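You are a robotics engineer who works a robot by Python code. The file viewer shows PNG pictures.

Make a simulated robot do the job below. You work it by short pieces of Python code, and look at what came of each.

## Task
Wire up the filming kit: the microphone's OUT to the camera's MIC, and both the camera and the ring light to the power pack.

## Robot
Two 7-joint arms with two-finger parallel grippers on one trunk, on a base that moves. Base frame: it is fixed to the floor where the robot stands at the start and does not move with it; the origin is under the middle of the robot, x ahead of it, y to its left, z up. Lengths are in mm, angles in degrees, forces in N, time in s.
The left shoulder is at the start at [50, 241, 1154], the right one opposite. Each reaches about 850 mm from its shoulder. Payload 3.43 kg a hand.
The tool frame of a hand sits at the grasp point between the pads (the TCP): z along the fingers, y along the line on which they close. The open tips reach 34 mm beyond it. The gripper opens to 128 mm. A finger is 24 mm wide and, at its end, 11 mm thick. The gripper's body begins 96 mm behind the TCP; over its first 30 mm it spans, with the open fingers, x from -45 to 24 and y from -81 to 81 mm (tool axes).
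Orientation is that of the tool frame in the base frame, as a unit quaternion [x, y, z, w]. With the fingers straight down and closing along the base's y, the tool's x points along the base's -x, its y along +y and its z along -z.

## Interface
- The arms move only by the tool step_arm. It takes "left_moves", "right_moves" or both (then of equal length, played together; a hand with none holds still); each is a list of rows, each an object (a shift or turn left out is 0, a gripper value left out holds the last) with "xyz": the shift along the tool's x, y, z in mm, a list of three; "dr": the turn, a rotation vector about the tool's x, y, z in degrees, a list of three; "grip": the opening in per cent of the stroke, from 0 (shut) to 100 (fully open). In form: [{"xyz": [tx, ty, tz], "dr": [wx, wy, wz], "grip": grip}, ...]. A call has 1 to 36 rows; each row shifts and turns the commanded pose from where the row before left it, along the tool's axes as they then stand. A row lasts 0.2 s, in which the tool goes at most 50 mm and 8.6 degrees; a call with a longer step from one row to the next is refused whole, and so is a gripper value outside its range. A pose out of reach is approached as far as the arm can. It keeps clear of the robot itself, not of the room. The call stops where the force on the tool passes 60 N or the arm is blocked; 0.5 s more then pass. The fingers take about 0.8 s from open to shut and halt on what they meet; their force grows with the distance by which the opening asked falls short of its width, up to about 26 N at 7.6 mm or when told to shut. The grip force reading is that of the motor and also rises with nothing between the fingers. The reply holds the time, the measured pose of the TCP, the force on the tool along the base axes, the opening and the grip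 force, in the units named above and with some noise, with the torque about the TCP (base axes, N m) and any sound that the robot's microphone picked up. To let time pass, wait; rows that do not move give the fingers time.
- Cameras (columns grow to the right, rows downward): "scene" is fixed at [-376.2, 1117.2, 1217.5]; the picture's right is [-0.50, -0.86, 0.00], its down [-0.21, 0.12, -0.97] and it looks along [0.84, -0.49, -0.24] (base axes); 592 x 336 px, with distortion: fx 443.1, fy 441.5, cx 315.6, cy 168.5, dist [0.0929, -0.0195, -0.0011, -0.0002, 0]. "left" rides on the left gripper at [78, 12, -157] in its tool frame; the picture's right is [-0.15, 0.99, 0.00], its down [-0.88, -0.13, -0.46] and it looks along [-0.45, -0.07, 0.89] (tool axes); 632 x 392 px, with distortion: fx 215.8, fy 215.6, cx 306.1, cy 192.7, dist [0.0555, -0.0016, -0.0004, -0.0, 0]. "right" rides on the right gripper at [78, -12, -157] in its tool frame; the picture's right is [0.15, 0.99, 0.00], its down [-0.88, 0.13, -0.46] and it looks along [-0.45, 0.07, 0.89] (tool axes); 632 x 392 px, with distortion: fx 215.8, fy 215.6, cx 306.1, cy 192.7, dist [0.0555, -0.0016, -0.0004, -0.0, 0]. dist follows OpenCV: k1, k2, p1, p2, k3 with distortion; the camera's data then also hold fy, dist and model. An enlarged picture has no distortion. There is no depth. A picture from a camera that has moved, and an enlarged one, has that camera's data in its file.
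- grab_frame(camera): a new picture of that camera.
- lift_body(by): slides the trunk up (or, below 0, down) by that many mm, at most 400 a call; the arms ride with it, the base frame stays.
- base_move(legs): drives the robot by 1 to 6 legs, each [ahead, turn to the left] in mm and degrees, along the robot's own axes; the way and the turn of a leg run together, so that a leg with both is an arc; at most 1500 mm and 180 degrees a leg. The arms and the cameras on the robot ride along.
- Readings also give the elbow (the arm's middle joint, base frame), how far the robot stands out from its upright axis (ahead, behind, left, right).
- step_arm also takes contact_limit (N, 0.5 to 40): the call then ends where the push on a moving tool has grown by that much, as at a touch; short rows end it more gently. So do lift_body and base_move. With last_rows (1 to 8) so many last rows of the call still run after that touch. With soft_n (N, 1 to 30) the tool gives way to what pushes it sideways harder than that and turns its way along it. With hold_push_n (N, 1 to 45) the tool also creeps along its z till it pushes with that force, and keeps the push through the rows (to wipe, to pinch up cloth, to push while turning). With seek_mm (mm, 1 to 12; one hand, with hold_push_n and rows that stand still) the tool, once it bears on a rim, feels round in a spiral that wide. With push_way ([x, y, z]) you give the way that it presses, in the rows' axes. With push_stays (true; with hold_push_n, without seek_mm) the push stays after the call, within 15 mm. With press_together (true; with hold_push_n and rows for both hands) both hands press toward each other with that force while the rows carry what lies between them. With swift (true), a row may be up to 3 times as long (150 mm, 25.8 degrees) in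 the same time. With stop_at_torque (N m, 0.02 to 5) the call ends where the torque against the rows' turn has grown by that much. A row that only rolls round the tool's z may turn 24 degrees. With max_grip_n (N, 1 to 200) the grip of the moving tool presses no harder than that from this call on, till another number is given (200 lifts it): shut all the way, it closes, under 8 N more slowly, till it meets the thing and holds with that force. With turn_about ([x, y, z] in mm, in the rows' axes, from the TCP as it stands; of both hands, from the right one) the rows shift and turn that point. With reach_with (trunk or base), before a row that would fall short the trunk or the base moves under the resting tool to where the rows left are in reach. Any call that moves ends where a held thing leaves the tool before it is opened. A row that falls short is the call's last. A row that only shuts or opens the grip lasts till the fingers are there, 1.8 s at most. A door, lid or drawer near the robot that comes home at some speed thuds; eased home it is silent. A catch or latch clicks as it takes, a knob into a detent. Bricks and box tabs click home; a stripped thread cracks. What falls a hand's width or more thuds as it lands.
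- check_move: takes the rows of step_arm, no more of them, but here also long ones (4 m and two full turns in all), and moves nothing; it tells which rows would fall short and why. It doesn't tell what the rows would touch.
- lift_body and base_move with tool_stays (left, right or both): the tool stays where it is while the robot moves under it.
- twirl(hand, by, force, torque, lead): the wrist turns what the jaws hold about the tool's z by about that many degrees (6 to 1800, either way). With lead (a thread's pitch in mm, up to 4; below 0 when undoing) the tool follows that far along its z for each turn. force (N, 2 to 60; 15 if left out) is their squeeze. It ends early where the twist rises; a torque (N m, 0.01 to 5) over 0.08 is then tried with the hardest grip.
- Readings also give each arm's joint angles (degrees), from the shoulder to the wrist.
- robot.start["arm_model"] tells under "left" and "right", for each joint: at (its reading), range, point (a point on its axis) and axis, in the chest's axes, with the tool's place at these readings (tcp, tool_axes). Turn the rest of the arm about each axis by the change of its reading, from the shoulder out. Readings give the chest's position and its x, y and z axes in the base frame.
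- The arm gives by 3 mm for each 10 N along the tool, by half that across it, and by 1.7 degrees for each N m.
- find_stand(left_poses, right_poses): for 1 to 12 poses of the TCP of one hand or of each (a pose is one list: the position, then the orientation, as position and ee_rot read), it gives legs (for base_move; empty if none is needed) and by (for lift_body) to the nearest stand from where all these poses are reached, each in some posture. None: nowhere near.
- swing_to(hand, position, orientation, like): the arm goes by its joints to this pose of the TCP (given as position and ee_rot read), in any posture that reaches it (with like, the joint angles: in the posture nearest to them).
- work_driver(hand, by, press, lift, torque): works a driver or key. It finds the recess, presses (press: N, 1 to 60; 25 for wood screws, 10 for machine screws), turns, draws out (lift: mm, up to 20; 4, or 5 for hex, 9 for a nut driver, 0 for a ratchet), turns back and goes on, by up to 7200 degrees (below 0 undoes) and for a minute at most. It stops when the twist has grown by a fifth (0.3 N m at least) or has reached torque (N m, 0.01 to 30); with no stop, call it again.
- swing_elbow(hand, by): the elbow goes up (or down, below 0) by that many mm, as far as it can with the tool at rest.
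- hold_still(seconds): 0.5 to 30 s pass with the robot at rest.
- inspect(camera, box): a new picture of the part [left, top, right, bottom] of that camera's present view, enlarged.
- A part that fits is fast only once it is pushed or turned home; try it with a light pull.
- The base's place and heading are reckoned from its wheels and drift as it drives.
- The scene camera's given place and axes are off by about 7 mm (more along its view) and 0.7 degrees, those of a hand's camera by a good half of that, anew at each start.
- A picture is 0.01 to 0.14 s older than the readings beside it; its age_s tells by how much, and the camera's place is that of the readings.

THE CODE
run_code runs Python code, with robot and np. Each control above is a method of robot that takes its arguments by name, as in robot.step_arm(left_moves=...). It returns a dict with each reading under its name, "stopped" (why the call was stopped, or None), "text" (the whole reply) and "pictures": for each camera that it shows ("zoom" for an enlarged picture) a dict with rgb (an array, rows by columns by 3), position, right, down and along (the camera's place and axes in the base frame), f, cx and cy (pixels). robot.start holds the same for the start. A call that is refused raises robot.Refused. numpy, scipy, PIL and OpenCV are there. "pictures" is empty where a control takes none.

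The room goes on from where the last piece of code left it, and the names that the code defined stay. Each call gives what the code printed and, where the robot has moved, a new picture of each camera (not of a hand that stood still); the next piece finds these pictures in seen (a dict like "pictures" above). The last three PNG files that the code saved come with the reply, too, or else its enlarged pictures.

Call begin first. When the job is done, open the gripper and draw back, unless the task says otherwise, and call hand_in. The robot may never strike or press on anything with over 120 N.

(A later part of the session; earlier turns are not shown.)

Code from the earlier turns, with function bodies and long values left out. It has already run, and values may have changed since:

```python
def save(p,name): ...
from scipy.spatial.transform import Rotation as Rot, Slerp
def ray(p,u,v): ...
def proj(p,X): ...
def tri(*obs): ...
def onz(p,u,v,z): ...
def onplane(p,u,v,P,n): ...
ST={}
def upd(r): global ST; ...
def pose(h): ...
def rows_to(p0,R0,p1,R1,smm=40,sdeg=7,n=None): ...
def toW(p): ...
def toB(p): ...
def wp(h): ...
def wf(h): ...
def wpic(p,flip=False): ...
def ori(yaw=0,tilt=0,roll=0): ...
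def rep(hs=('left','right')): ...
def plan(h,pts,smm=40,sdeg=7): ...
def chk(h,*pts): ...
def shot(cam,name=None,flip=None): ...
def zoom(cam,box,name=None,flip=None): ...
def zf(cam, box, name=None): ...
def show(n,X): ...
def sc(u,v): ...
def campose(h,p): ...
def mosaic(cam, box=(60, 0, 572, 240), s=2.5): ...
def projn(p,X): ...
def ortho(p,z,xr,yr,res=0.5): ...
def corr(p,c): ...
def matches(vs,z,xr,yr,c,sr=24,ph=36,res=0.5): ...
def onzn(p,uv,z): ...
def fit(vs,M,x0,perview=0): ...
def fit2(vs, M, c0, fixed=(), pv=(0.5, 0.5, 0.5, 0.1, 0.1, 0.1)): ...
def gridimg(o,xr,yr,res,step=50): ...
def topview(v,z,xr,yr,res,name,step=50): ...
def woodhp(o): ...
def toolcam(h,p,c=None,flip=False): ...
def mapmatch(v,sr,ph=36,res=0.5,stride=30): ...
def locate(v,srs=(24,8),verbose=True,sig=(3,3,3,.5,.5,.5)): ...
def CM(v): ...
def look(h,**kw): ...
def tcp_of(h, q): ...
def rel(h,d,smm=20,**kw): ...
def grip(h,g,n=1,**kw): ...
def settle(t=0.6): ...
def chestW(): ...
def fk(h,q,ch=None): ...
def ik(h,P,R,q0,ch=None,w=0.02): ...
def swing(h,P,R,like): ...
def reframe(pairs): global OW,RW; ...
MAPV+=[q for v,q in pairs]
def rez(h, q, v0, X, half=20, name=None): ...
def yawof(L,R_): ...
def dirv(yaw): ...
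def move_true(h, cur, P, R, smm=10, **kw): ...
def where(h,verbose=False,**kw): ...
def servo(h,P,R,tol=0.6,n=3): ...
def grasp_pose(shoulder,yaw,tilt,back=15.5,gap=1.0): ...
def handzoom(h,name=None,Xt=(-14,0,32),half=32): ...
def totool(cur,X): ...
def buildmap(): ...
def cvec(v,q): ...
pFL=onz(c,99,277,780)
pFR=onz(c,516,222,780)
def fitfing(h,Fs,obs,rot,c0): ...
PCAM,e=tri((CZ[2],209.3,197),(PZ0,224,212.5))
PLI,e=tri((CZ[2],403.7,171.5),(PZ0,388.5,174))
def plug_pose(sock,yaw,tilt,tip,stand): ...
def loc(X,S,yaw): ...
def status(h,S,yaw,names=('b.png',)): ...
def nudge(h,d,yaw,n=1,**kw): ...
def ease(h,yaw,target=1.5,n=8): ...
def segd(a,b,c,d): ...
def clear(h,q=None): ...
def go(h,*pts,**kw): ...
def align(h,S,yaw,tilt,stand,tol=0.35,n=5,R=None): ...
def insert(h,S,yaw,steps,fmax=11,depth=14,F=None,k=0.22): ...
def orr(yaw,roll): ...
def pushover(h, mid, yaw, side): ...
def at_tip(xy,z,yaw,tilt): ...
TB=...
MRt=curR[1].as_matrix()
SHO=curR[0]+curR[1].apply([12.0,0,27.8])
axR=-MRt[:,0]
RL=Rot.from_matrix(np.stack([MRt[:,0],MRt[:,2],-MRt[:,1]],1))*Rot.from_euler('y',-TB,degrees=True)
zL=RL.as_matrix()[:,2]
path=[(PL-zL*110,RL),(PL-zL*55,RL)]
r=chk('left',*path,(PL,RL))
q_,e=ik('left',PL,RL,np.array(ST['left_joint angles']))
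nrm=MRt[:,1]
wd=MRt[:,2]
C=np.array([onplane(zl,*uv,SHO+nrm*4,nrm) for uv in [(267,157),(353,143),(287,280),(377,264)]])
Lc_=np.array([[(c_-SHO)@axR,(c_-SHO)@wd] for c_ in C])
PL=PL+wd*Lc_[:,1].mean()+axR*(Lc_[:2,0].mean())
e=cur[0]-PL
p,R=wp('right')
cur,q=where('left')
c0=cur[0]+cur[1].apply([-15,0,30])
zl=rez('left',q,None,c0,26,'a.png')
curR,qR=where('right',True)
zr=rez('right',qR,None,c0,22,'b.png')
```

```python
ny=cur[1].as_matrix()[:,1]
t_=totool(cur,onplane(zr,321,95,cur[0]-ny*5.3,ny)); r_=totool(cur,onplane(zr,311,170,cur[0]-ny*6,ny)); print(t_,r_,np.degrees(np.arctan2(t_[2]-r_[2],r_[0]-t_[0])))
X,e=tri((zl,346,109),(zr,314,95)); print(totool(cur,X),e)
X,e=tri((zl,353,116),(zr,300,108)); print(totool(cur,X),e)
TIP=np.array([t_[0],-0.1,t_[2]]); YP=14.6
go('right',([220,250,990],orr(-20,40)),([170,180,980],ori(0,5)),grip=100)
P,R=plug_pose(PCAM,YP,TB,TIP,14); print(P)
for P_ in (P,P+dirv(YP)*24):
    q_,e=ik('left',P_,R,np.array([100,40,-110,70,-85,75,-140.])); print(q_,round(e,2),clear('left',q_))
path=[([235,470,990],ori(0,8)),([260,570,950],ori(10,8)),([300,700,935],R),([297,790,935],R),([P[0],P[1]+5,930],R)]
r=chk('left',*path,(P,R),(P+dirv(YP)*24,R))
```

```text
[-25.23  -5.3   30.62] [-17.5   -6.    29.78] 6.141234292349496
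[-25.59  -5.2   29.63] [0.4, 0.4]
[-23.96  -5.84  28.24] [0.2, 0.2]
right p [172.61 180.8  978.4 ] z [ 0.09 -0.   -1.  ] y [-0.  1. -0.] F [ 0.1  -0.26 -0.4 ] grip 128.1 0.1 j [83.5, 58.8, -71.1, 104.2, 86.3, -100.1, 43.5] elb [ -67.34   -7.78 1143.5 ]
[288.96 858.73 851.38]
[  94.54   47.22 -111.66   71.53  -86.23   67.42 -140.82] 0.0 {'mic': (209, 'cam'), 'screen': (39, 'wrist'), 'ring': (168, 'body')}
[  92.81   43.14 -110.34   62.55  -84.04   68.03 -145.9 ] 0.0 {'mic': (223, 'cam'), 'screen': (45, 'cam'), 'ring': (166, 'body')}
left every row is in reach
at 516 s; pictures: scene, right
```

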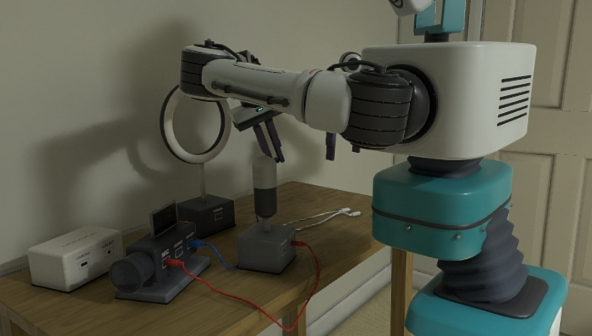

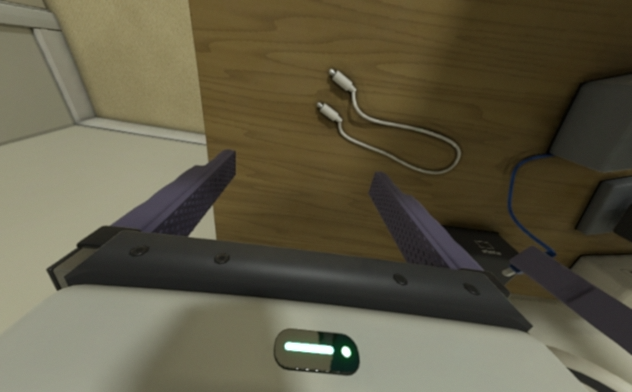

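```python
TIP=np.array([-25.8,0.1,30.6])
for w in path:
    q_,e=ik('left',np.array(w[0],float),w[1],np.array(ST['left_joint angles'])); c_=clear('left',q_); print(c_)
    if min(v[0] for v in c_.values())<15: print('too close'); break
    go('left',w,smm=12,sdeg=5)
settle(); cur,q=where('left',True); print(loc(cur[0]+cur[1].apply(TIP),PCAM,YP)); save(q,'a.png')
```

```text
{'mic': (110, 'body'), 'screen': (220, 'body'), 'ring': (96, 'wrist')}
left p [233.49 467.56 989.8 ] z [ 0.14 -0.01 -0.99] y [ 0.01  1.   -0.  ] F [-0.28 -0.64  0.1 ] grip 15.8 25.8 j [109.6, 3.9, -106.5, 71.8, -73.7, 78.9, -115.2] elb [  53.49  733.55 1252.9 ]
{'mic': (56, 'cam'), 'screen': (122, 'body'), 'ring': (77, 'wrist')}
left p [259.24 570.02 948.7 ] z [ 0.13  0.03 -0.99] y [-0.18  0.98  0.  ] F [-0.46  0.2   0.2 ] grip 15.8 25.7 j [107.1, 17.0, -110.9, 78.4, -78.1, 75.6, -111.3] elb [  48.04  801.41 1236.1 ]
{'mic': (101, 'cam'), 'screen': (74, 'wrist'), 'ring': (28, 'body')}
left p [300.9  701.67 936.  ] z [ 0.14  0.03 -0.99] y [-0.25  0.97 -0.  ] F [ 0.11  0.5  -0.1 ] grip 15.8 25.5 j [104.8, 30.2, -113.1, 73.6, -79.8, 74.5, -124.3] elb [  31.14  868.21 1223.8 ]
{'mic': (165, 'cam'), 'screen': (78, 'wrist'), 'ring': (88, 'body')}
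left p [295.73 791.18 935.7 ] z [ 0.13  0.03 -0.99] y [-0.25  0.97 -0.  ] F [ 0.1  -0.26  0.3 ] grip 15.8 25.6 j [107.1, 40.5, -116.0, 74.9, -79.2, 73.9, -133.9] elb [  -1.12  917.23 1220.1 ]
{'mic': (225, 'cam'), 'screen': (88, 'wrist'), 'ring': (156, 'body')}
left p [288.1  861.07 932.  ] z [ 0.14  0.04 -0.99] y [-0.25  0.97  0.01] F [ 0.01 -0.22  0.1 ] grip 15.8 25.5 j [106.7, 47.7, -116.1, 73.2, -80.7, 74.2, -142.1] elb [ -27.2   945.96 1207.8 ]
locate n 155 med 0.028 dpos [-1.12 -7.93 -0.66] drot [ 0.04  0.13 -0.04]
[-15.72  -3.19  79.73]
at 528 s; pictures: scene, left, a.png
```

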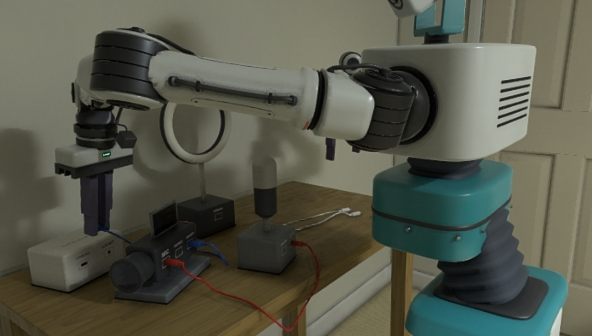

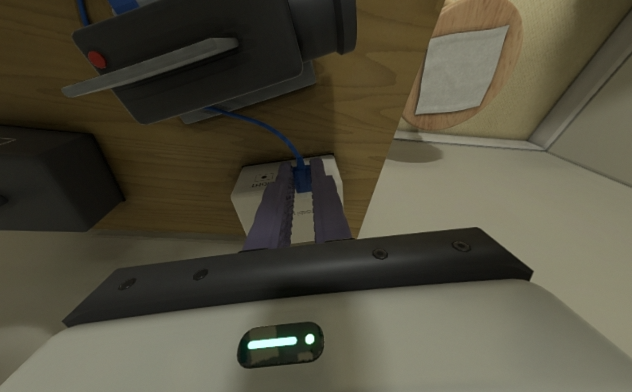

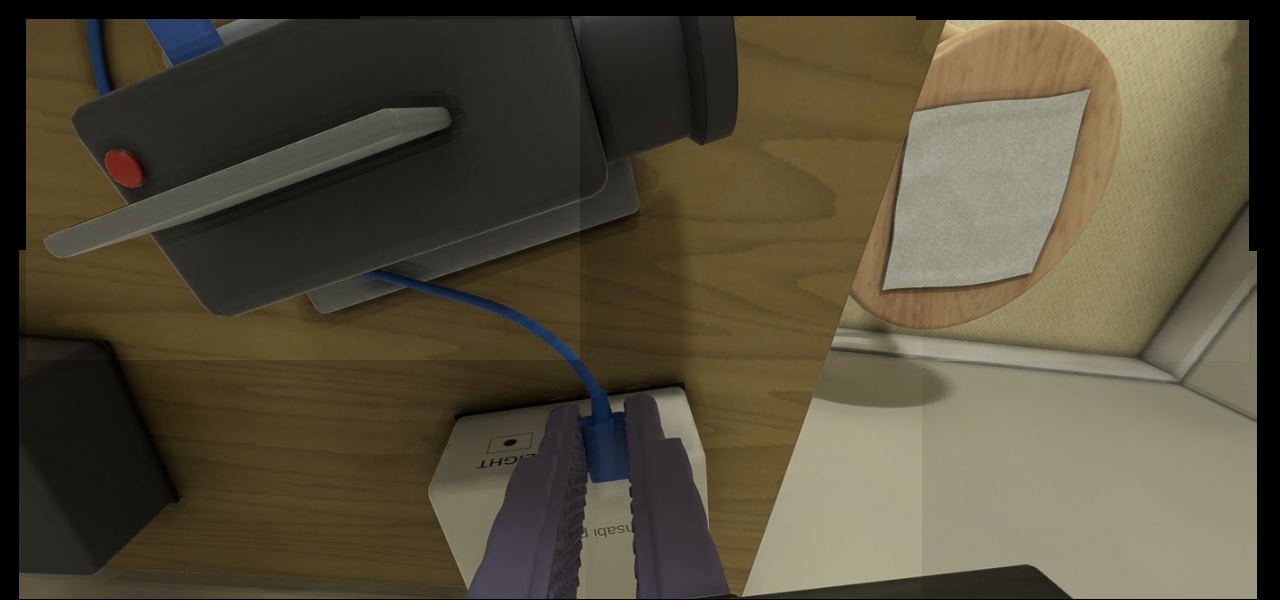

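```python
r=nudge('left',[3,3,-45],YP,n=8,contact_limit=4); print(clear('left'))
cur,q=where('left'); t=loc(cur[0]+cur[1].apply(TIP),PCAM,YP); print(t)
r=nudge('left',[-11-t[0],-t[1],-t[2]+2],YP,n=8,contact_limit=4); print(clear('left'))
if not r['stopped']:
    cur,q=align('left',PCAM,YP,TB,3,tol=0.3)
z=rez('left',q,None,PCAM-dirv(YP)*10,24,'a.png'); print(projn(z,PCAM)[0],projn(z,PCAM-dirv(YP+90)*6.55)[0],projn(z,cur[0]+cur[1].apply([-25.6,-5.2,29.6]))[0])
```

```text
nudge [3, 3, -45] F [-0.1  0.2  0.1] []
{'mic': (220, 'cam'), 'screen': (64, 'wrist'), 'ring': (163, 'body')}
[-9.14 -0.93 35.33]
nudge [np.float64(-1.862528236738072), np.float64(0.9336944289018487), np.float64(-33.33171902746926)] F [0.2 0.  0. ] []
{'mic': (216, 'cam'), 'screen': (45, 'cam'), 'ring': (172, 'body')}
tip [-12.54   1.01   2.69] rot [-0.58  0.15 -0.02]
nudge [ 9.54 -1.01 -2.69] F [-0.1  0.3  0.2] []
tip [-3.43 -0.72 -0.09] rot [-0.58  0.15 -0.01]
nudge [0.35 0.57 0.07] F [ 0.2 -0.2 -0.1] []
tip [-3.05  0.2  -0.1 ] rot [-0.58  0.14 -0.02]
[302.58 125.58] [355.93 118.55] [348.27 138.09]
at 536 s; pictures: scene, left, a.png
```

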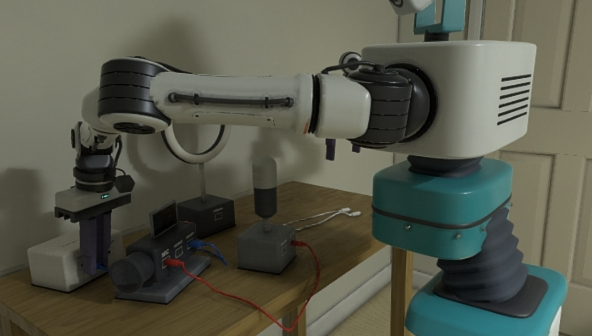

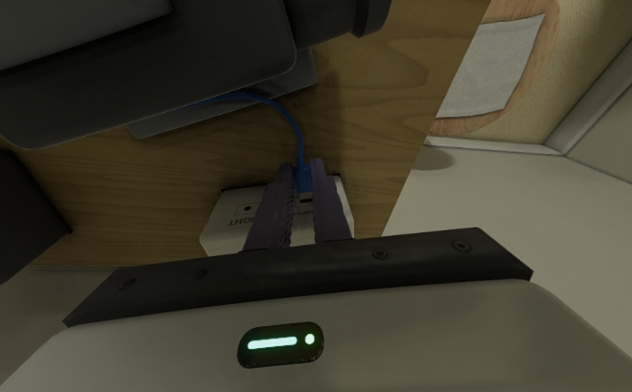

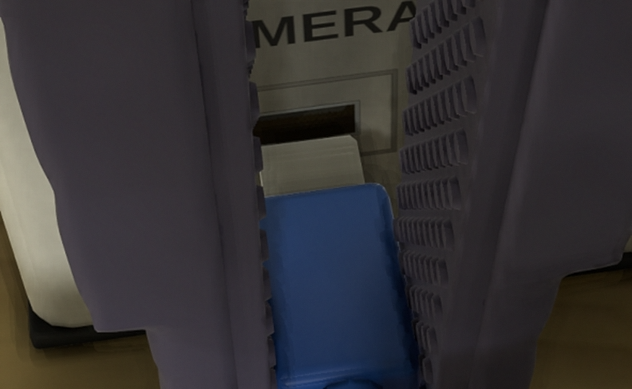

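```python
cur,q,z=insert('left',PCAM,YP,[2,2,2,2,2,2,2,1.5,1.5,1.5,1.5],depth=10)
```

```text
nudge [2, 0.0, 0.0] F [0.2 0.1 0.1] []
   tip [-1.43  0.66 -0.1 ]
nudge [2, 0.02, 0.01] F [-0.1  0.6  0.4] []
   tip [ 0.15 -0.1   0.21]
nudge [2, 0.13, 0.08] F [-3.   0.8  0.4] []
   tip [1.68 0.57 0.24]
nudge [2, 0.18, 0.09] F [-4.3  0.2  0.6] []
   tip [2.31 0.57 0.24]
nudge [2, 0.05, 0.13] F [-6.6  0.1  2.4] []
   tip [3.56 0.61 0.23]
nudge [2, 0.03, 0.53] F [-7.4 -0.7  0.8] []
   tip [3.96 0.61 0.26]
nudge [2, -0.15, 0.18] F [-10.4   0.1   1.3] []
   tip [5.04 0.57 0.25]
nudge [1.5, 0.02, 0.28] F [-7.7  0.1 -0.1] ['heard: snap']
   tip [8.   0.52 0.24]
nudge [1.5, 0.01, -0.03] F [-9.1  0.2  1.4] []
   tip [9.01 0.53 0.21]
nudge [1.5, 0.04, 0.31] F [-11.4  -0.2   0.7] []
   tip [9.52 1.11 0.22]
at 550 s; pictures: scene, left, a.png
```

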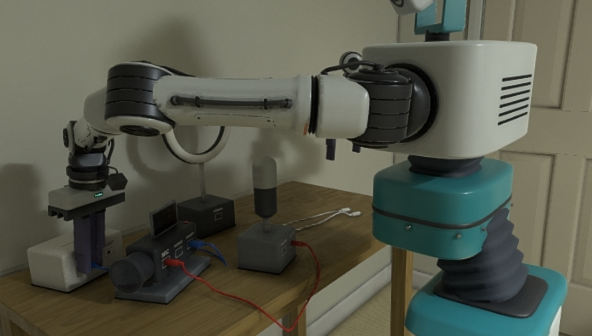

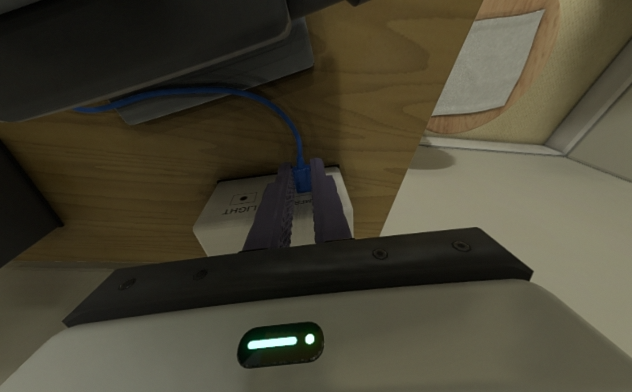

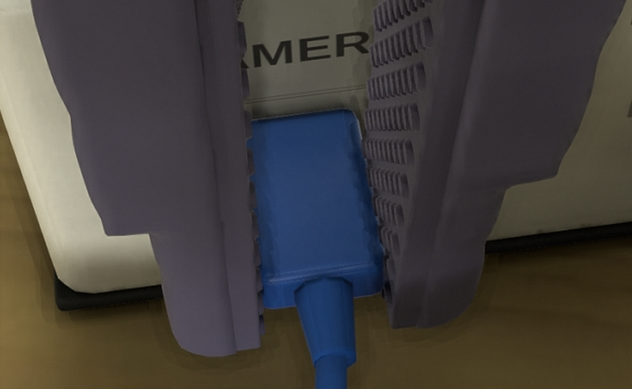

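```python
ease('left',YP,n=9); cur,q=where('left'); print(loc(cur[0]+cur[1].apply(TIP),PCAM,YP))
grip('left',23,2)
rel('left',[-3,0,50],smm=10); go('left',([295,850,950],ori(15,10)),grip=100); settle(1)
cur,q=where('left',True); MAPV.append(q); MAP=buildmap(); za=rez('left',q,None,(PCAM+PLI)/2,40,'a.png'); print(projn(za,PLI)[0])
go('left',([230,720,1040],ori(0,10)),([220,620,1050],ori(-15,12))); settle(); print(clear('left'))
cur,q=where('left',True); zl=rez('left',q,None,[332,533,820],30,'b.png')
go('right',([200,330,940],ori(20,10)),([245,460,900],ori(20,20))); settle(); print(clear('right'))
curR,qR=where('right',True); zr=rez('right',qR,None,[332,533,815],38,'c.png')
```

```text
nudge [-1.3, 0, 0] F [-8.3  0.2  0.1] []
nudge [-1.3, 0, 0] F [-6.1  0.6 -0.1] []
nudge [-1.3, 0, 0] F [-3.1  2.1 -0. ] []
nudge [-1.3, 0, 0] F [-0.9  1.5 -0. ] []
nudge [-1.3, 0, 0] F [ 1.7  1.7 -0.3] []
[9.53 1.09 0.32]
left grip 30.1 0.1 None
left p [309.19 871.38 902.  ] z [ 0.14  0.04 -0.99] y [-0.25  0.97  0.01] F [-0.51  0.33 -0.1 ] grip 30.1 0.0 j [101.3, 44.5, -115.6, 65.4, -80.2, 71.0, -146.2] elb [ -10.29  930.86 1193.9 ]
left p [294.37 852.61 954.3 ] z [ 0.17  0.05 -0.98] y [-0.26  0.96  0.  ] F [ 0.11  0.5  -0.9 ] grip 127.5 0.1 j [107.9, 47.5, -114.5, 74.7, -82.0, 74.9, -139.5] elb [ -24.38  943.66 1218.4 ]
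locate n 128 med 0.038 dpos [-2.32 -8.18 -1.28] drot [0.01 0.11 0.04]
[419.86 181.78]
left p [ 222.9  619.7 1045.8] z [ 0.2  -0.05 -0.98] y [0.27 0.96 0.  ] F [0.7  1.12 0.5 ] grip 127.5 0.1 j [118.3, 32.3, -106.8, 94.1, -74.9, 79.0, -136.2] elb [  -1.71  876.35 1278.6 ]
{'mic': (111, 'wrist'), 'screen': (184, 'body'), 'ring': (120, 'wrist')}
locate n 485 med 0.033 dpos [ 0.4  -5.56 -2.78] drot [ 0.04  0.02 -0.01]
right p [242.06 461.16 904.3 ] z [ 0.32  0.12 -0.94] y [-0.34  0.94  0.  ] F [0.53 0.21 1.  ] grip 128.1 0.0 j [79.4, 20.0, -81.2, 91.8, 65.1, -82.5, 50.3] elb [  46.44  155.67 1101.6 ]
{'mic': (65, 'body'), 'screen': (198, 'body'), 'ring': (99, 'body')}
locate n 257 med 0.025 dpos [-1.62 -2.38 -0.49] drot [-0.01  0.01 -0.08]
at 565 s; pictures: scene, right, left, a.png, b.png, c.png
```

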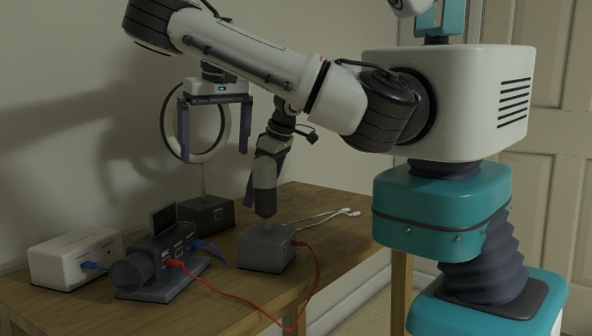

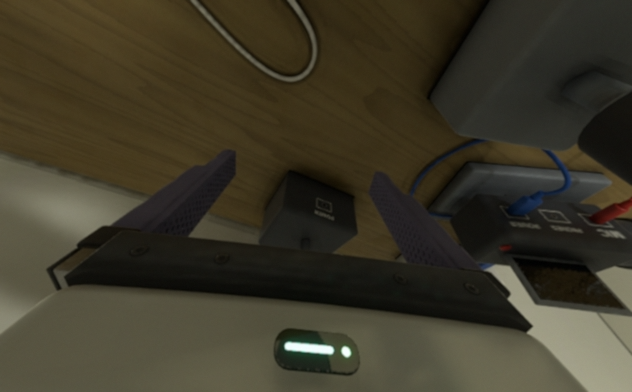

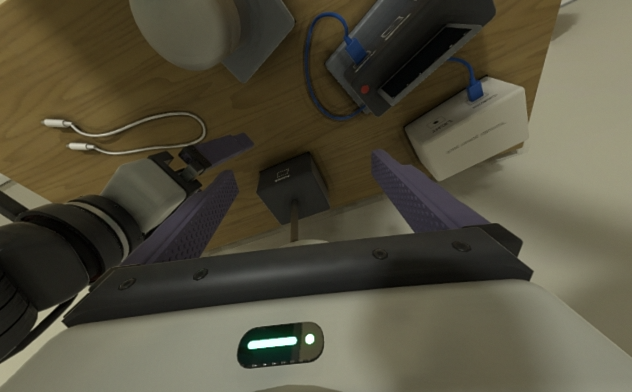

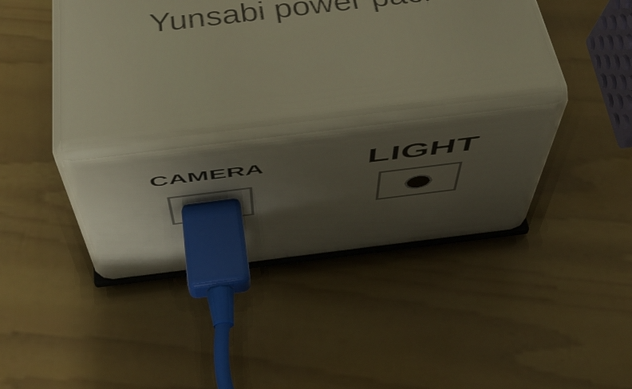

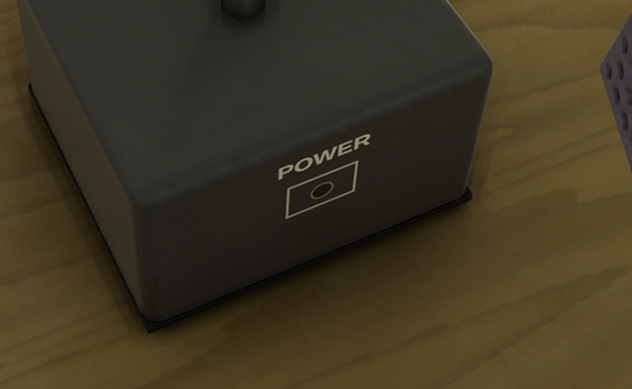

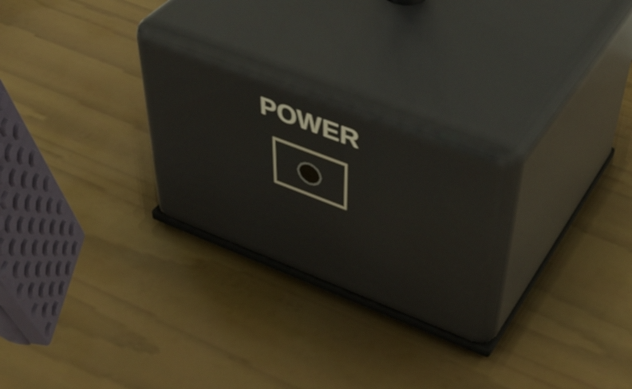

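```python
LPOW,e=tri((zl,322,190),(zr,309.5,173.5)); print(LPOW,e)
lFL=onz(zr,153,217,780); lFR=onz(zr,489,356,780); print(lFL,lFR,yawof(lFL,lFR),onz(zl,148,334,780),onz(zl,472,199,780),onz(zl,29,90,780),onz(zr,614,153,780))
print('pack',onz(za,95,287,780),onz(za,529,233,780),pFL,pFR,onplane(za,418.5,181,PLI,dirv(YP)),PLI)
go('left',([170,740,1080],ori(10,10)))
go('right',([200,330,940],ori(0,10)),([170,220,890],ori(-30,10))); settle()
curR,qa=where('right'); za=rez('right',qa,None,[133,210,786],36,'a.png')
go('right',([140,215,880],ori(-114,0))); settle()
curR,qb=where('right'); zb=rez('right',qb,None,[133,210,786],36,'b.png')
```

```text
[329.48 532.28 824.6 ] [0.1, 0.1]
[329.76 592.13 780.  ] [331.94 473.19 780.  ] 1.046208604572417 [329.24 591.67 780.  ] [331.26 472.48 780.  ] [438.03 593.35 780.  ] [441.51 475.11 780.  ]
pack [322.29 909.32 780.  ] [356.33 773.89 780.  ] [321.66 908.71 780.  ] [356.62 773.22 780.  ] [345.69 812.63 825.07] [345.8  812.19 824.51]
left p [ 166.7   736.37 1079.6 ] z [ 0.17  0.03 -0.98] y [-0.18  0.98 -0.  ] F [-0.37 -0.6  -1.  ] grip 127.5 0.1 j [128.1, 50.6, -109.3, 105.9, -73.3, 89.7, -117.3] elb [ -70.66  957.03 1277.8 ]
right p [166.45 219.91 888.2 ] z [ 0.15 -0.09 -0.98] y [0.5  0.87 0.  ] F [-0.08  0.58  0.4 ] grip 128.1 0.1 j [71.8, 53.8, -74.7, 110.9, 70.3, -93.2, 84.1] elb [ -56.48    6.6  1101.3 ]
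right p [142.08 214.6  882.5 ] z [ 0.01 -0.   -1.  ] y [ 0.91 -0.42  0.01] F [-0.28  0.12  0.7 ] grip 128.1 0.1 j [66.9, 55.3, -68.0, 108.2, 78.1, -96.3, 163.9] elb [ -68.65    0.07 1088.7 ]
at 573 s; pictures: scene, right, left, a.png, b.png
```

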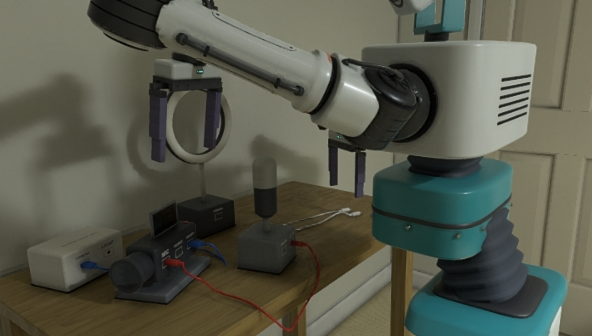

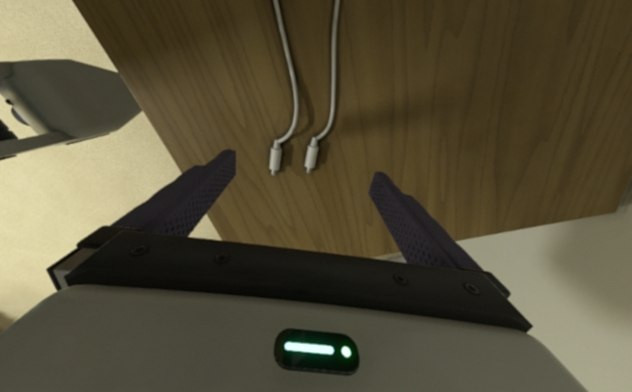

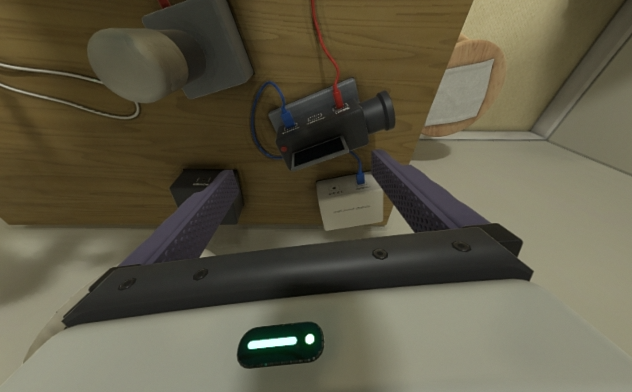

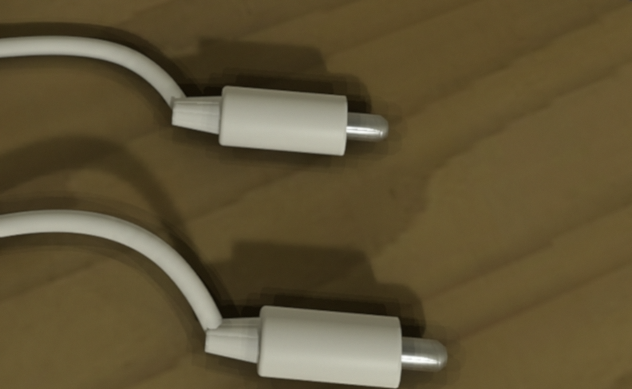

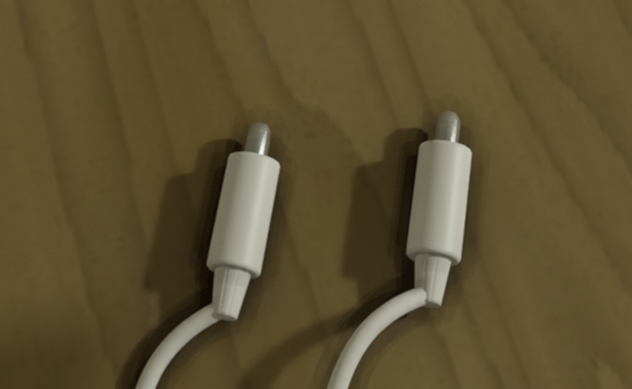

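```python
PLI=np.array([345.72,812.6,824.7]); YL=1.0
t1,e=tri((za,375,127),(zb,259,134)); e1,e_=tri((za,172,112),(zb,226,316)); print(t1,e,e1,e_)
t2,e=tri((za,431,355),(zb,448,122)); e2,e_=tri((za,207,339),(zb,429,303)); print(t2,e,e2,e_)
s1=onz(za,346,126,t1[2]); tt=onz(za,389,128,t1[2]); print(s1,np.linalg.norm(tt-s1),np.linalg.norm(onz(za,221,117,t1[2])-s1))
yw1=np.degrees(np.arctan2(*(t1-e1)[[1,0]])); print(yw1)
Pw,Rw=grasp_pose(s1,yw1,8,back=14,gap=1.5)
r=chk('right',(Pw+[0,0,35],Rw),(Pw,Rw),(Pw+[0,0,60],Rw),([220,350,880],ori(-30,8)),([250,520,860],ori(50,8)),([250,540,817],ori(55,8)))
go('right',(Pw+[0,0,35],Rw),grip=16); settle()
cur,q=servo('right',Pw+[0,0,14],Rw,tol=1.0,n=2)
move_true('right',cur,Pw+[0,0,0.3],Rw,smm=3,contact_limit=5); settle(0.5)
cur,q=where('right'); print(cur[0]-Pw,wf('right')); rez('right',q,None,s1-dirv(yw1)*10,32,'a.png')
```

```text
[141.45 192.62 786.84] [0.1, 0.1] [159.13 230.84 787.41] [0.2, 0.2]
[ 98.96 201.78 786.98] [0.3, 0.3] [116.57 239.51 785.72] [0.2, 0.2]
[143.74 198.29 786.84] 8.921848937218959 25.960903351285026
-114.82660974062937
right every row is in reach
right p [153.98 215.69 851.8 ] z [-0.07 -0.12 -0.99] y [ 0.91 -0.42 -0.01] F [-0.05  0.13  0.4 ] grip 20.1 0.0 j [67.0, 47.7, -72.5, 100.6, 73.2, -100.7, 164.3] elb [ -39.85   31.13 1075.9 ]
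err [ -2.54  -0.67 -22.04] [-0.16 -0.29  0.02]
err [ 0.62 -0.59 -0.42] [-0.08  0.1   0.01]
[-0.14 -1.51  0.06] [-0.17 -0.91  3.2 ]
at 578 s; pictures: scene, right, a.png
```

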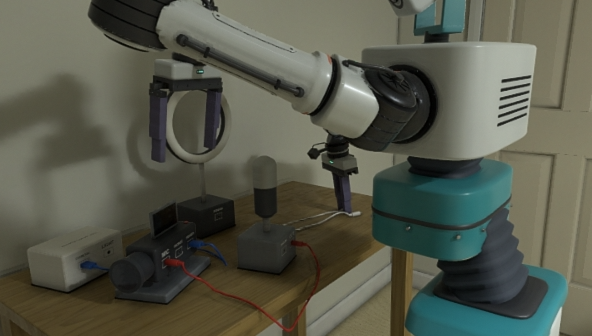

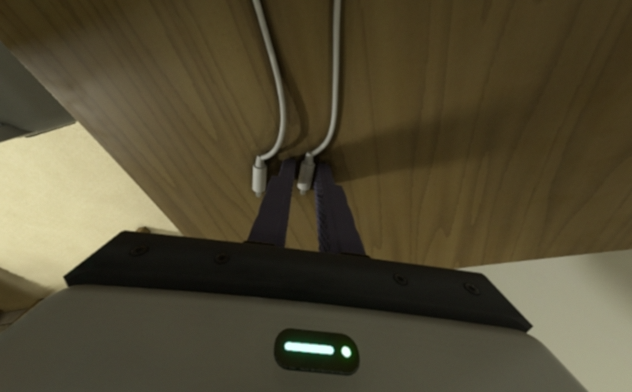

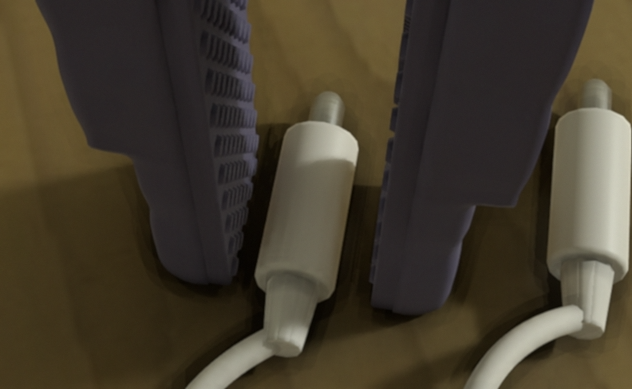

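```python
nudge('right',[0,0,0.8],0); grip('right',0,4)
cur,q=where('right'); zt=(cur[0]+cur[1].apply([0,0,34]))[2]; print(zt)
go('right',at_tip((160,215),zt+60,-110,8),at_tip((230,350),zt+80,-30,8),at_tip((245,470),zt+60,40,8),at_tip((255,535),zt+25,55,8),smm=15,sdeg=6); settle(); print(clear('right'))
Pd,Rd=at_tip((255,535),zt+0.8,55,8)
cur,q=where('right'); move_true('right',cur,Pd,Rd,smm=3,contact_limit=3.5); settle(0.5)
cur,q=where('right'); print(cur[0]-Pd)
grip('right',17,2); rel('right',[-3,-3,45],smm=10); grip('right',60,1); settle(1)
curR,qa=where('right'); za=rez('right',qa,None,[255,535,786],30,'a.png')
go('right',([225,440,910],ori(15,10)),grip=100); settle()
curR,qb=where('right'); zb=rez('right',qb,None,[255,535,786],26,'b.png'); topview(qb,784,(40,380),(160,700),0.5,'c.png')
```

```text
nudge [0, 0, 0.8] F [ 0.1 -0.2  0.1] []
right grip 10.6 26.5 None
783.1899400874607
right p [251.35 532.16 843.8 ] z [ 0.08  0.11 -0.99] y [-0.82  0.57 -0.  ] F [ 0.25 -0.43 -0.4 ] grip 10.6 26.6 j [77.5, 0.9, -85.0, 60.2, 76.0, -79.9, 3.8] elb [  58.34  259.84 1092.3 ]
{'mic': (40, 'body'), 'screen': (128, 'body'), 'ring': (42, 'body')}
[-0.68 -0.28  0.01]
right grip 21.8 0.0 None
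right p [251.79 532.19 858.4 ] z [ 0.07  0.11 -0.99] y [-0.82  0.57  0.  ] F [ 0.18 -0.08  0.1 ] grip 21.8 0.0 j [78.2, 1.0, -83.1, 60.2, 76.3, -82.1, 3.3] elb [  57.89  262.86 1096.8 ]
right grip 76.8 0.0 None
right p [225.06 439.08 912.3 ] z [ 0.17  0.05 -0.98] y [-0.26  0.97  0.  ] F [-0.17 -0.14 -0.2 ] grip 127.7 0.0 j [82.4, 19.8, -81.9, 88.6, 74.5, -89.0, 52.4] elb [  50.08  157.05 1116.4 ]
at 599 s; pictures: scene, right, a.png, b.png, c.png
```

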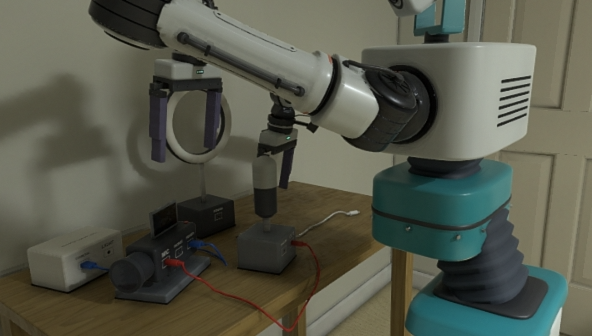

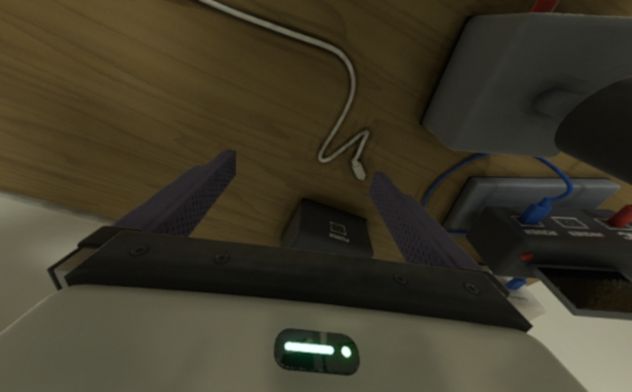

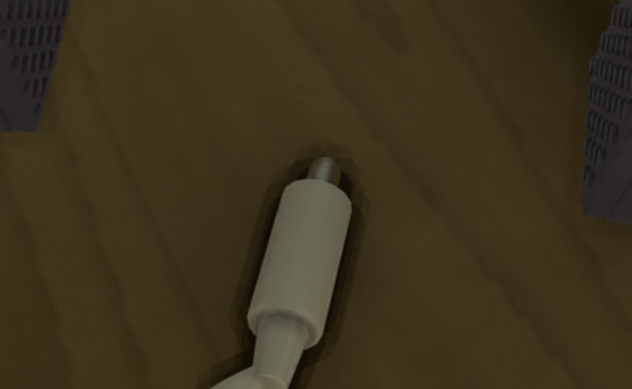

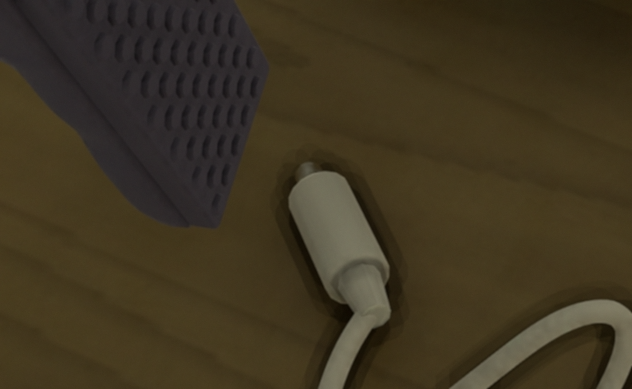

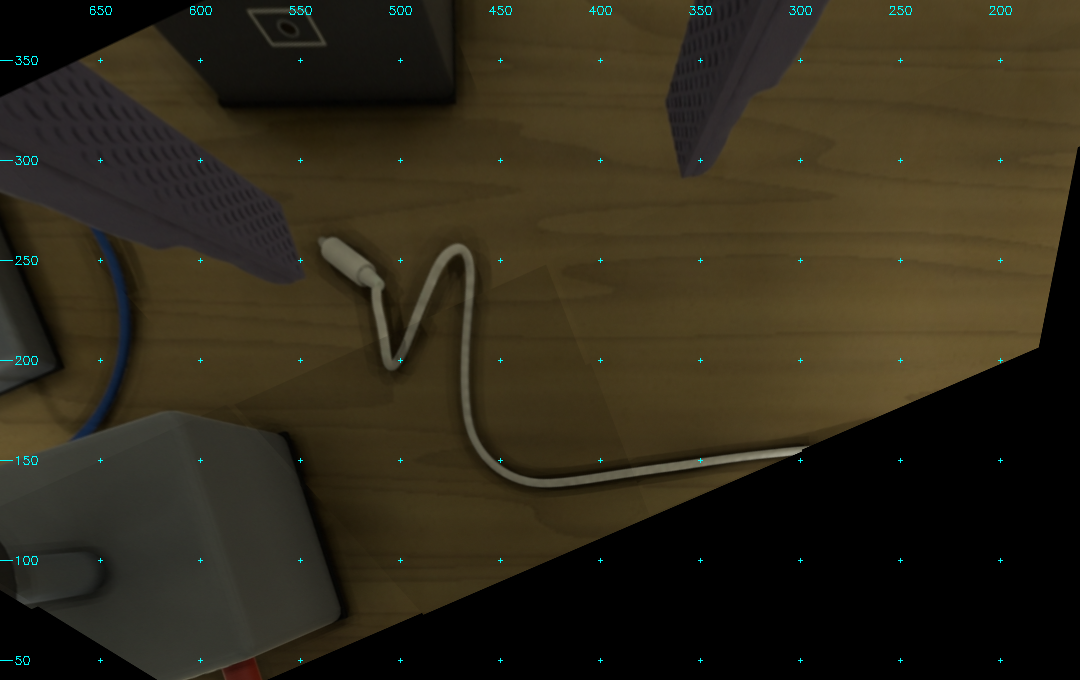

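```python
t1,e=tri((za,324,173),(zb,309,175)); e1,e_=tri((za,270,385),(zb,376,318)); b1_,e2_=tri((za,283,330),(zb,359,283)); print(t1,e,e1,e_,b1_,e2_)
d=t1-e1; print(np.degrees(np.arctan2(d[1],d[0])),np.degrees(np.arcsin(d[2]/np.linalg.norm(d))),np.linalg.norm(d))
go('right',([215,400,900],orr(15,45))); settle()
curR,qc=where('right'); zc=rez('right',qc,None,[235,505,800],55,'a.png')
```

```text
[258.26 537.69 785.46] [0.0, 0.0] [233.19 506.34 793.51] [0.0, 0.0] [239.02 513.83 791.29] [0.1, 0.1]
51.346858501323844 -11.339625829274146 40.94296093212417
right p [214.68 400.   899.2 ] z [-0.18  0.68 -0.71] y [-0.18  0.69  0.71] F [ 0.1  -0.26 -0.7 ] grip 127.7 0.0 j [63.5, 33.9, -61.6, 74.9, 108.0, -81.0, 17.8] elb [  -4.77   87.67 1043.7 ]
at 602 s; pictures: scene, right, a.png
```

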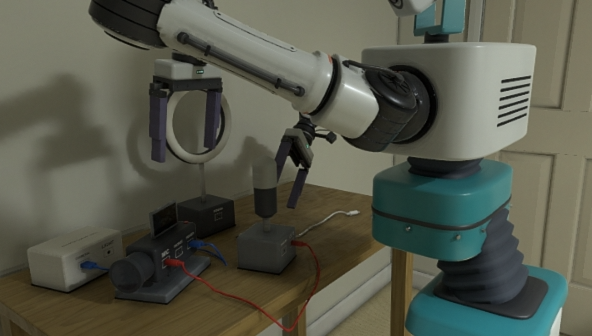

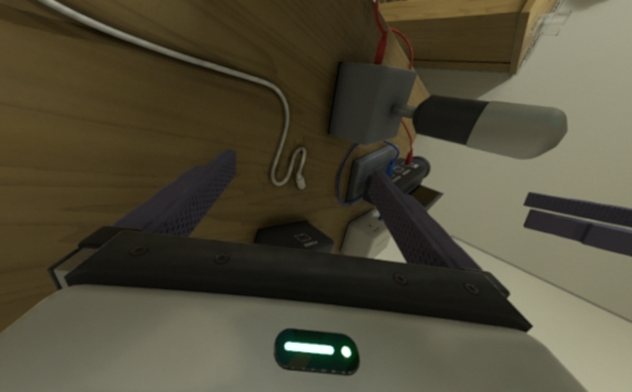

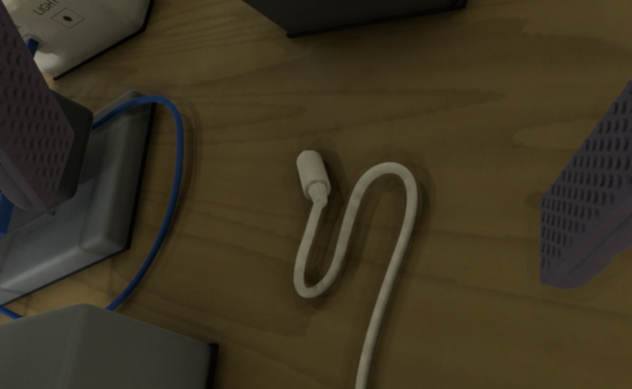

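```python
dh=d/np.linalg.norm(d); yw1=51.35; s1=t1-dh*6.2; print(s1)
go('right',([190,280,950],ori(10,10)),([170,150,980],ori(10,5)))
Pg,Rg=grasp_pose(s1,yw1,-2,back=15.7,gap=2); print(Pg)
for z_ in (1090,950,Pg[2]):
    q_,e=ik('left',np.r_[Pg[:2],z_],Rg,np.array([110,10,-120,70,-70,70,-75.])); print(q_,round(e,2),clear('left',q_))
path=[([175,720,1100],ori(20,5)),([Pg[0]-10,Pg[1],1090],Rg),([Pg[0],Pg[1],960],Rg)]
r=chk('left',*path,(Pg,Rg))
if 'every row' in r['text']:
    go('left',*path[:2],grip=18,smm=30); print(clear('left')); go('left',path[2],smm=20); print(clear('left'))
    go('left',([Pg[0],Pg[1],865],Rg),smm=15); settle(); print(clear('left'))
```

```text
[254.46 532.94 786.68]
right p [166.02 149.24 980.8 ] z [ 0.09  0.   -1.  ] y [-0.17  0.98 -0.01] F [ 0.47 -0.42 -0.7 ] grip 127.7 0.1 j [84.0, 63.4, -70.5, 103.8, 87.7, -100.2, 28.7] elb [ -88.94  -21.57 1141.2 ]
[245.4  521.61 816.4 ]
[ 118.75    4.47 -109.28   54.31  -55.39   93.94  -81.99] 0.01 {'mic': (165, 'body'), 'screen': (266, 'body'), 'ring': (46, 'body')}
[ 108.43    7.4  -115.25   65.83  -61.5    77.6   -77.17] 0.0 {'mic': (63, 'body'), 'screen': (161, 'body'), 'ring': (62, 'wrist')}
[  95.27    4.91 -120.79   62.85  -67.97   65.6   -76.88] 0.0 {'mic': (45, 'fore'), 'screen': (120, 'body'), 'ring': (44, 'body')}
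left every row is in reach
left p [ 235.03  523.06 1089.5 ] z [-0.02 -0.03 -1.  ] y [-0.78  0.63  0.  ] F [ 0.04  0.85 -0.4 ] grip 22.8 0.1 j [119.4, 6.4, -108.5, 59.0, -55.7, 93.1, -79.5] elb [  32.24  744.64 1296.6 ]
{'mic': (159, 'body'), 'screen': (266, 'body'), 'ring': (56, 'body')}
left p [246.27 524.65 960.1 ] z [-0.02 -0.03 -1.  ] y [-0.78  0.62  0.  ] F [-0.49  0.64 -0.2 ] grip 22.8 0.1 j [108.9, 8.1, -114.1, 66.0, -61.9, 78.9, -77.0] elb [  51.64  753.82 1242.2 ]
{'mic': (67, 'body'), 'screen': (165, 'body'), 'ring': (62, 'wrist')}
left p [245.27 519.53 866.5 ] z [-0.02 -0.03 -1.  ] y [-0.78  0.63 -0.01] F [-0.16  0.39 -0.2 ] grip 22.8 0.2 j [100.5, 6.3, -118.9, 65.8, -65.8, 69.1, -76.3] elb [  65.09  745.1  1196.7 ]
{'mic': (47, 'body'), 'screen': (126, 'body'), 'ring': (38, 'body')}
at 611 s; pictures: scene, right, left
```

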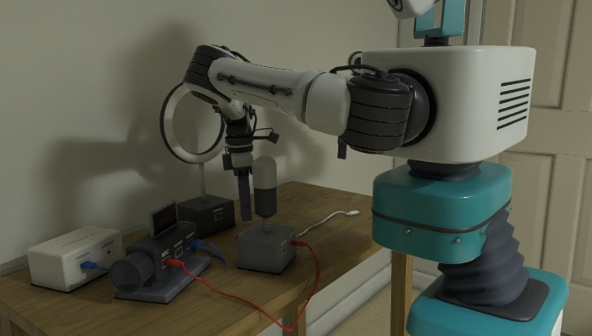

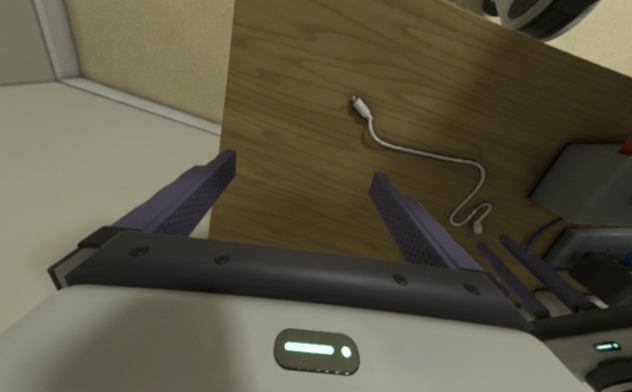

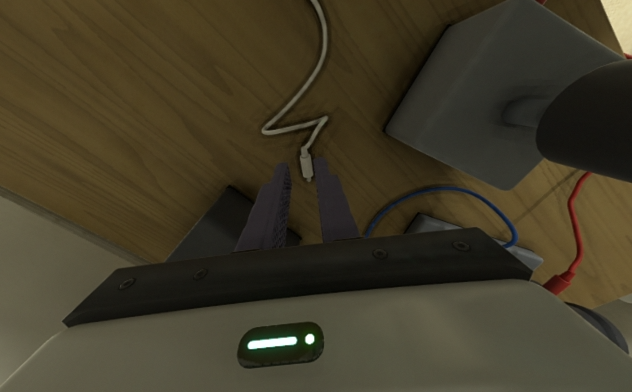

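```python
upd(robot.swing_elbow(hand='left',by=25))
cur,q=servo('left',Pg+[0,0,20],Rg,tol=1.0,n=2); print(clear('left'))
move_true('left',cur,Pg+[0,0,0.8],Rg,smm=3,contact_limit=4); settle(0.5)
cur,q=where('left'); print(cur[0]-Pg,wf('left'),clear('left')); z=rez('left',q,None,s1-dh*10,32,'a.png'); print(projn(z,t1)[0],projn(z,e1)[0])
```

```text
err [  0.58   4.88 -30.75] [0.37 0.34 0.21]
err [ 1.13  0.07 -0.37] [ 0.01 -0.23 -0.26]
err [0.04 0.02 0.28] [-0.29  0.18  0.24]
{'mic': (47, 'body'), 'screen': (118, 'body'), 'ring': (39, 'body')}
[ 1.28 -0.18  2.18] [ 1.26 -0.11  0.1 ] {'mic': (49, 'body'), 'screen': (117, 'body'), 'ring': (41, 'body')}
[302.07 109.96] [341.88 340.66]
at 617 s; pictures: scene, left, a.png
```

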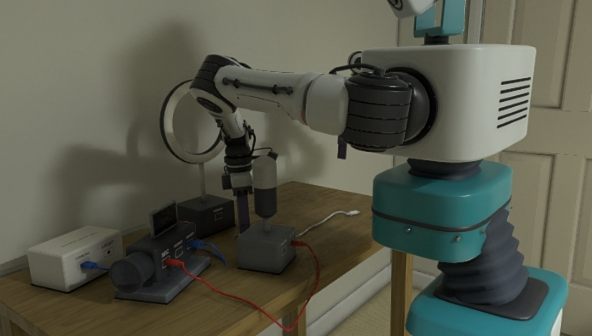

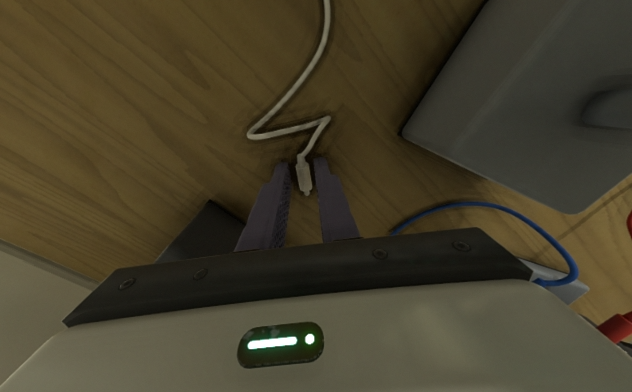

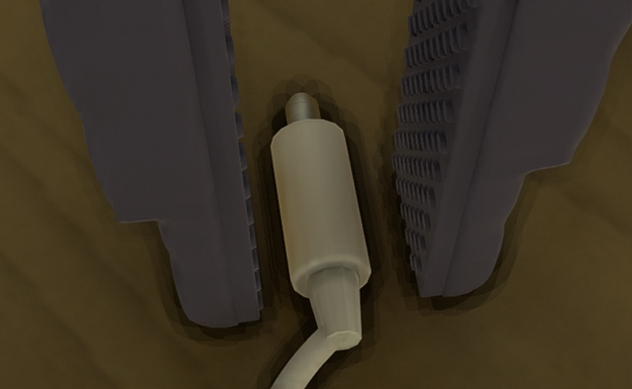

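```python
move_true('left',cur,Pg,Rg,smm=2); settle(0.5); print(wf('left'))
grip('left',0,4)
go('left',([243,518,860],Rg),([235,500,920],ori(10,9.3)),smm=12,sdeg=5); print(clear('left'))
go('right',([215,250,940],orr(5,40)),([245,340,900],orr(3,80)),smm=25); settle(1); print(clear('right'))
cur,q=where('left'); c0=cur[0]+cur[1].apply([-5,0,28])
zl=rez('left',q,None,c0,30,'a.png'); curR,qR=where('right',True); zr=rez('right',qR,None,c0,26,'b.png')
```

```text
[-0.58 -0.08 -0.1 ]
left grip 10.4 25.8 None
left p [233.43 499.59 920.8 ] z [ 0.16  0.03 -0.99] y [-0.17  0.99  0.01] F [-0.87 -0.5  -0.9 ] grip 10.4 26.5 j [111.7, 3.9, -121.5, 77.8, -70.4, 65.8, -104.0] elb [  49.05  730.56 1256.5 ]
{'mic': (61, 'body'), 'screen': (160, 'body'), 'ring': (94, 'body')}
right p [246.64 342.4  902.5 ] z [-0.05  0.98 -0.17] y [-0.01  0.17  0.99] F [ 0.78  0.54 -0.3 ] grip 127.7 0.1 j [51.0, 35.4, -51.5, 53.4, 139.1, -82.4, -7.4] elb [-35.09  79.69 993.5 ]
{'mic': (310, 'wrist'), 'screen': (442, 'body'), 'ring': (175, 'body')}
locate n 94 med 0.029 dpos [-1.65 -4.01 -0.99] drot [-0.01  0.09 -0.09]
at 627 s; pictures: scene, right, left, a.png, b.png
```

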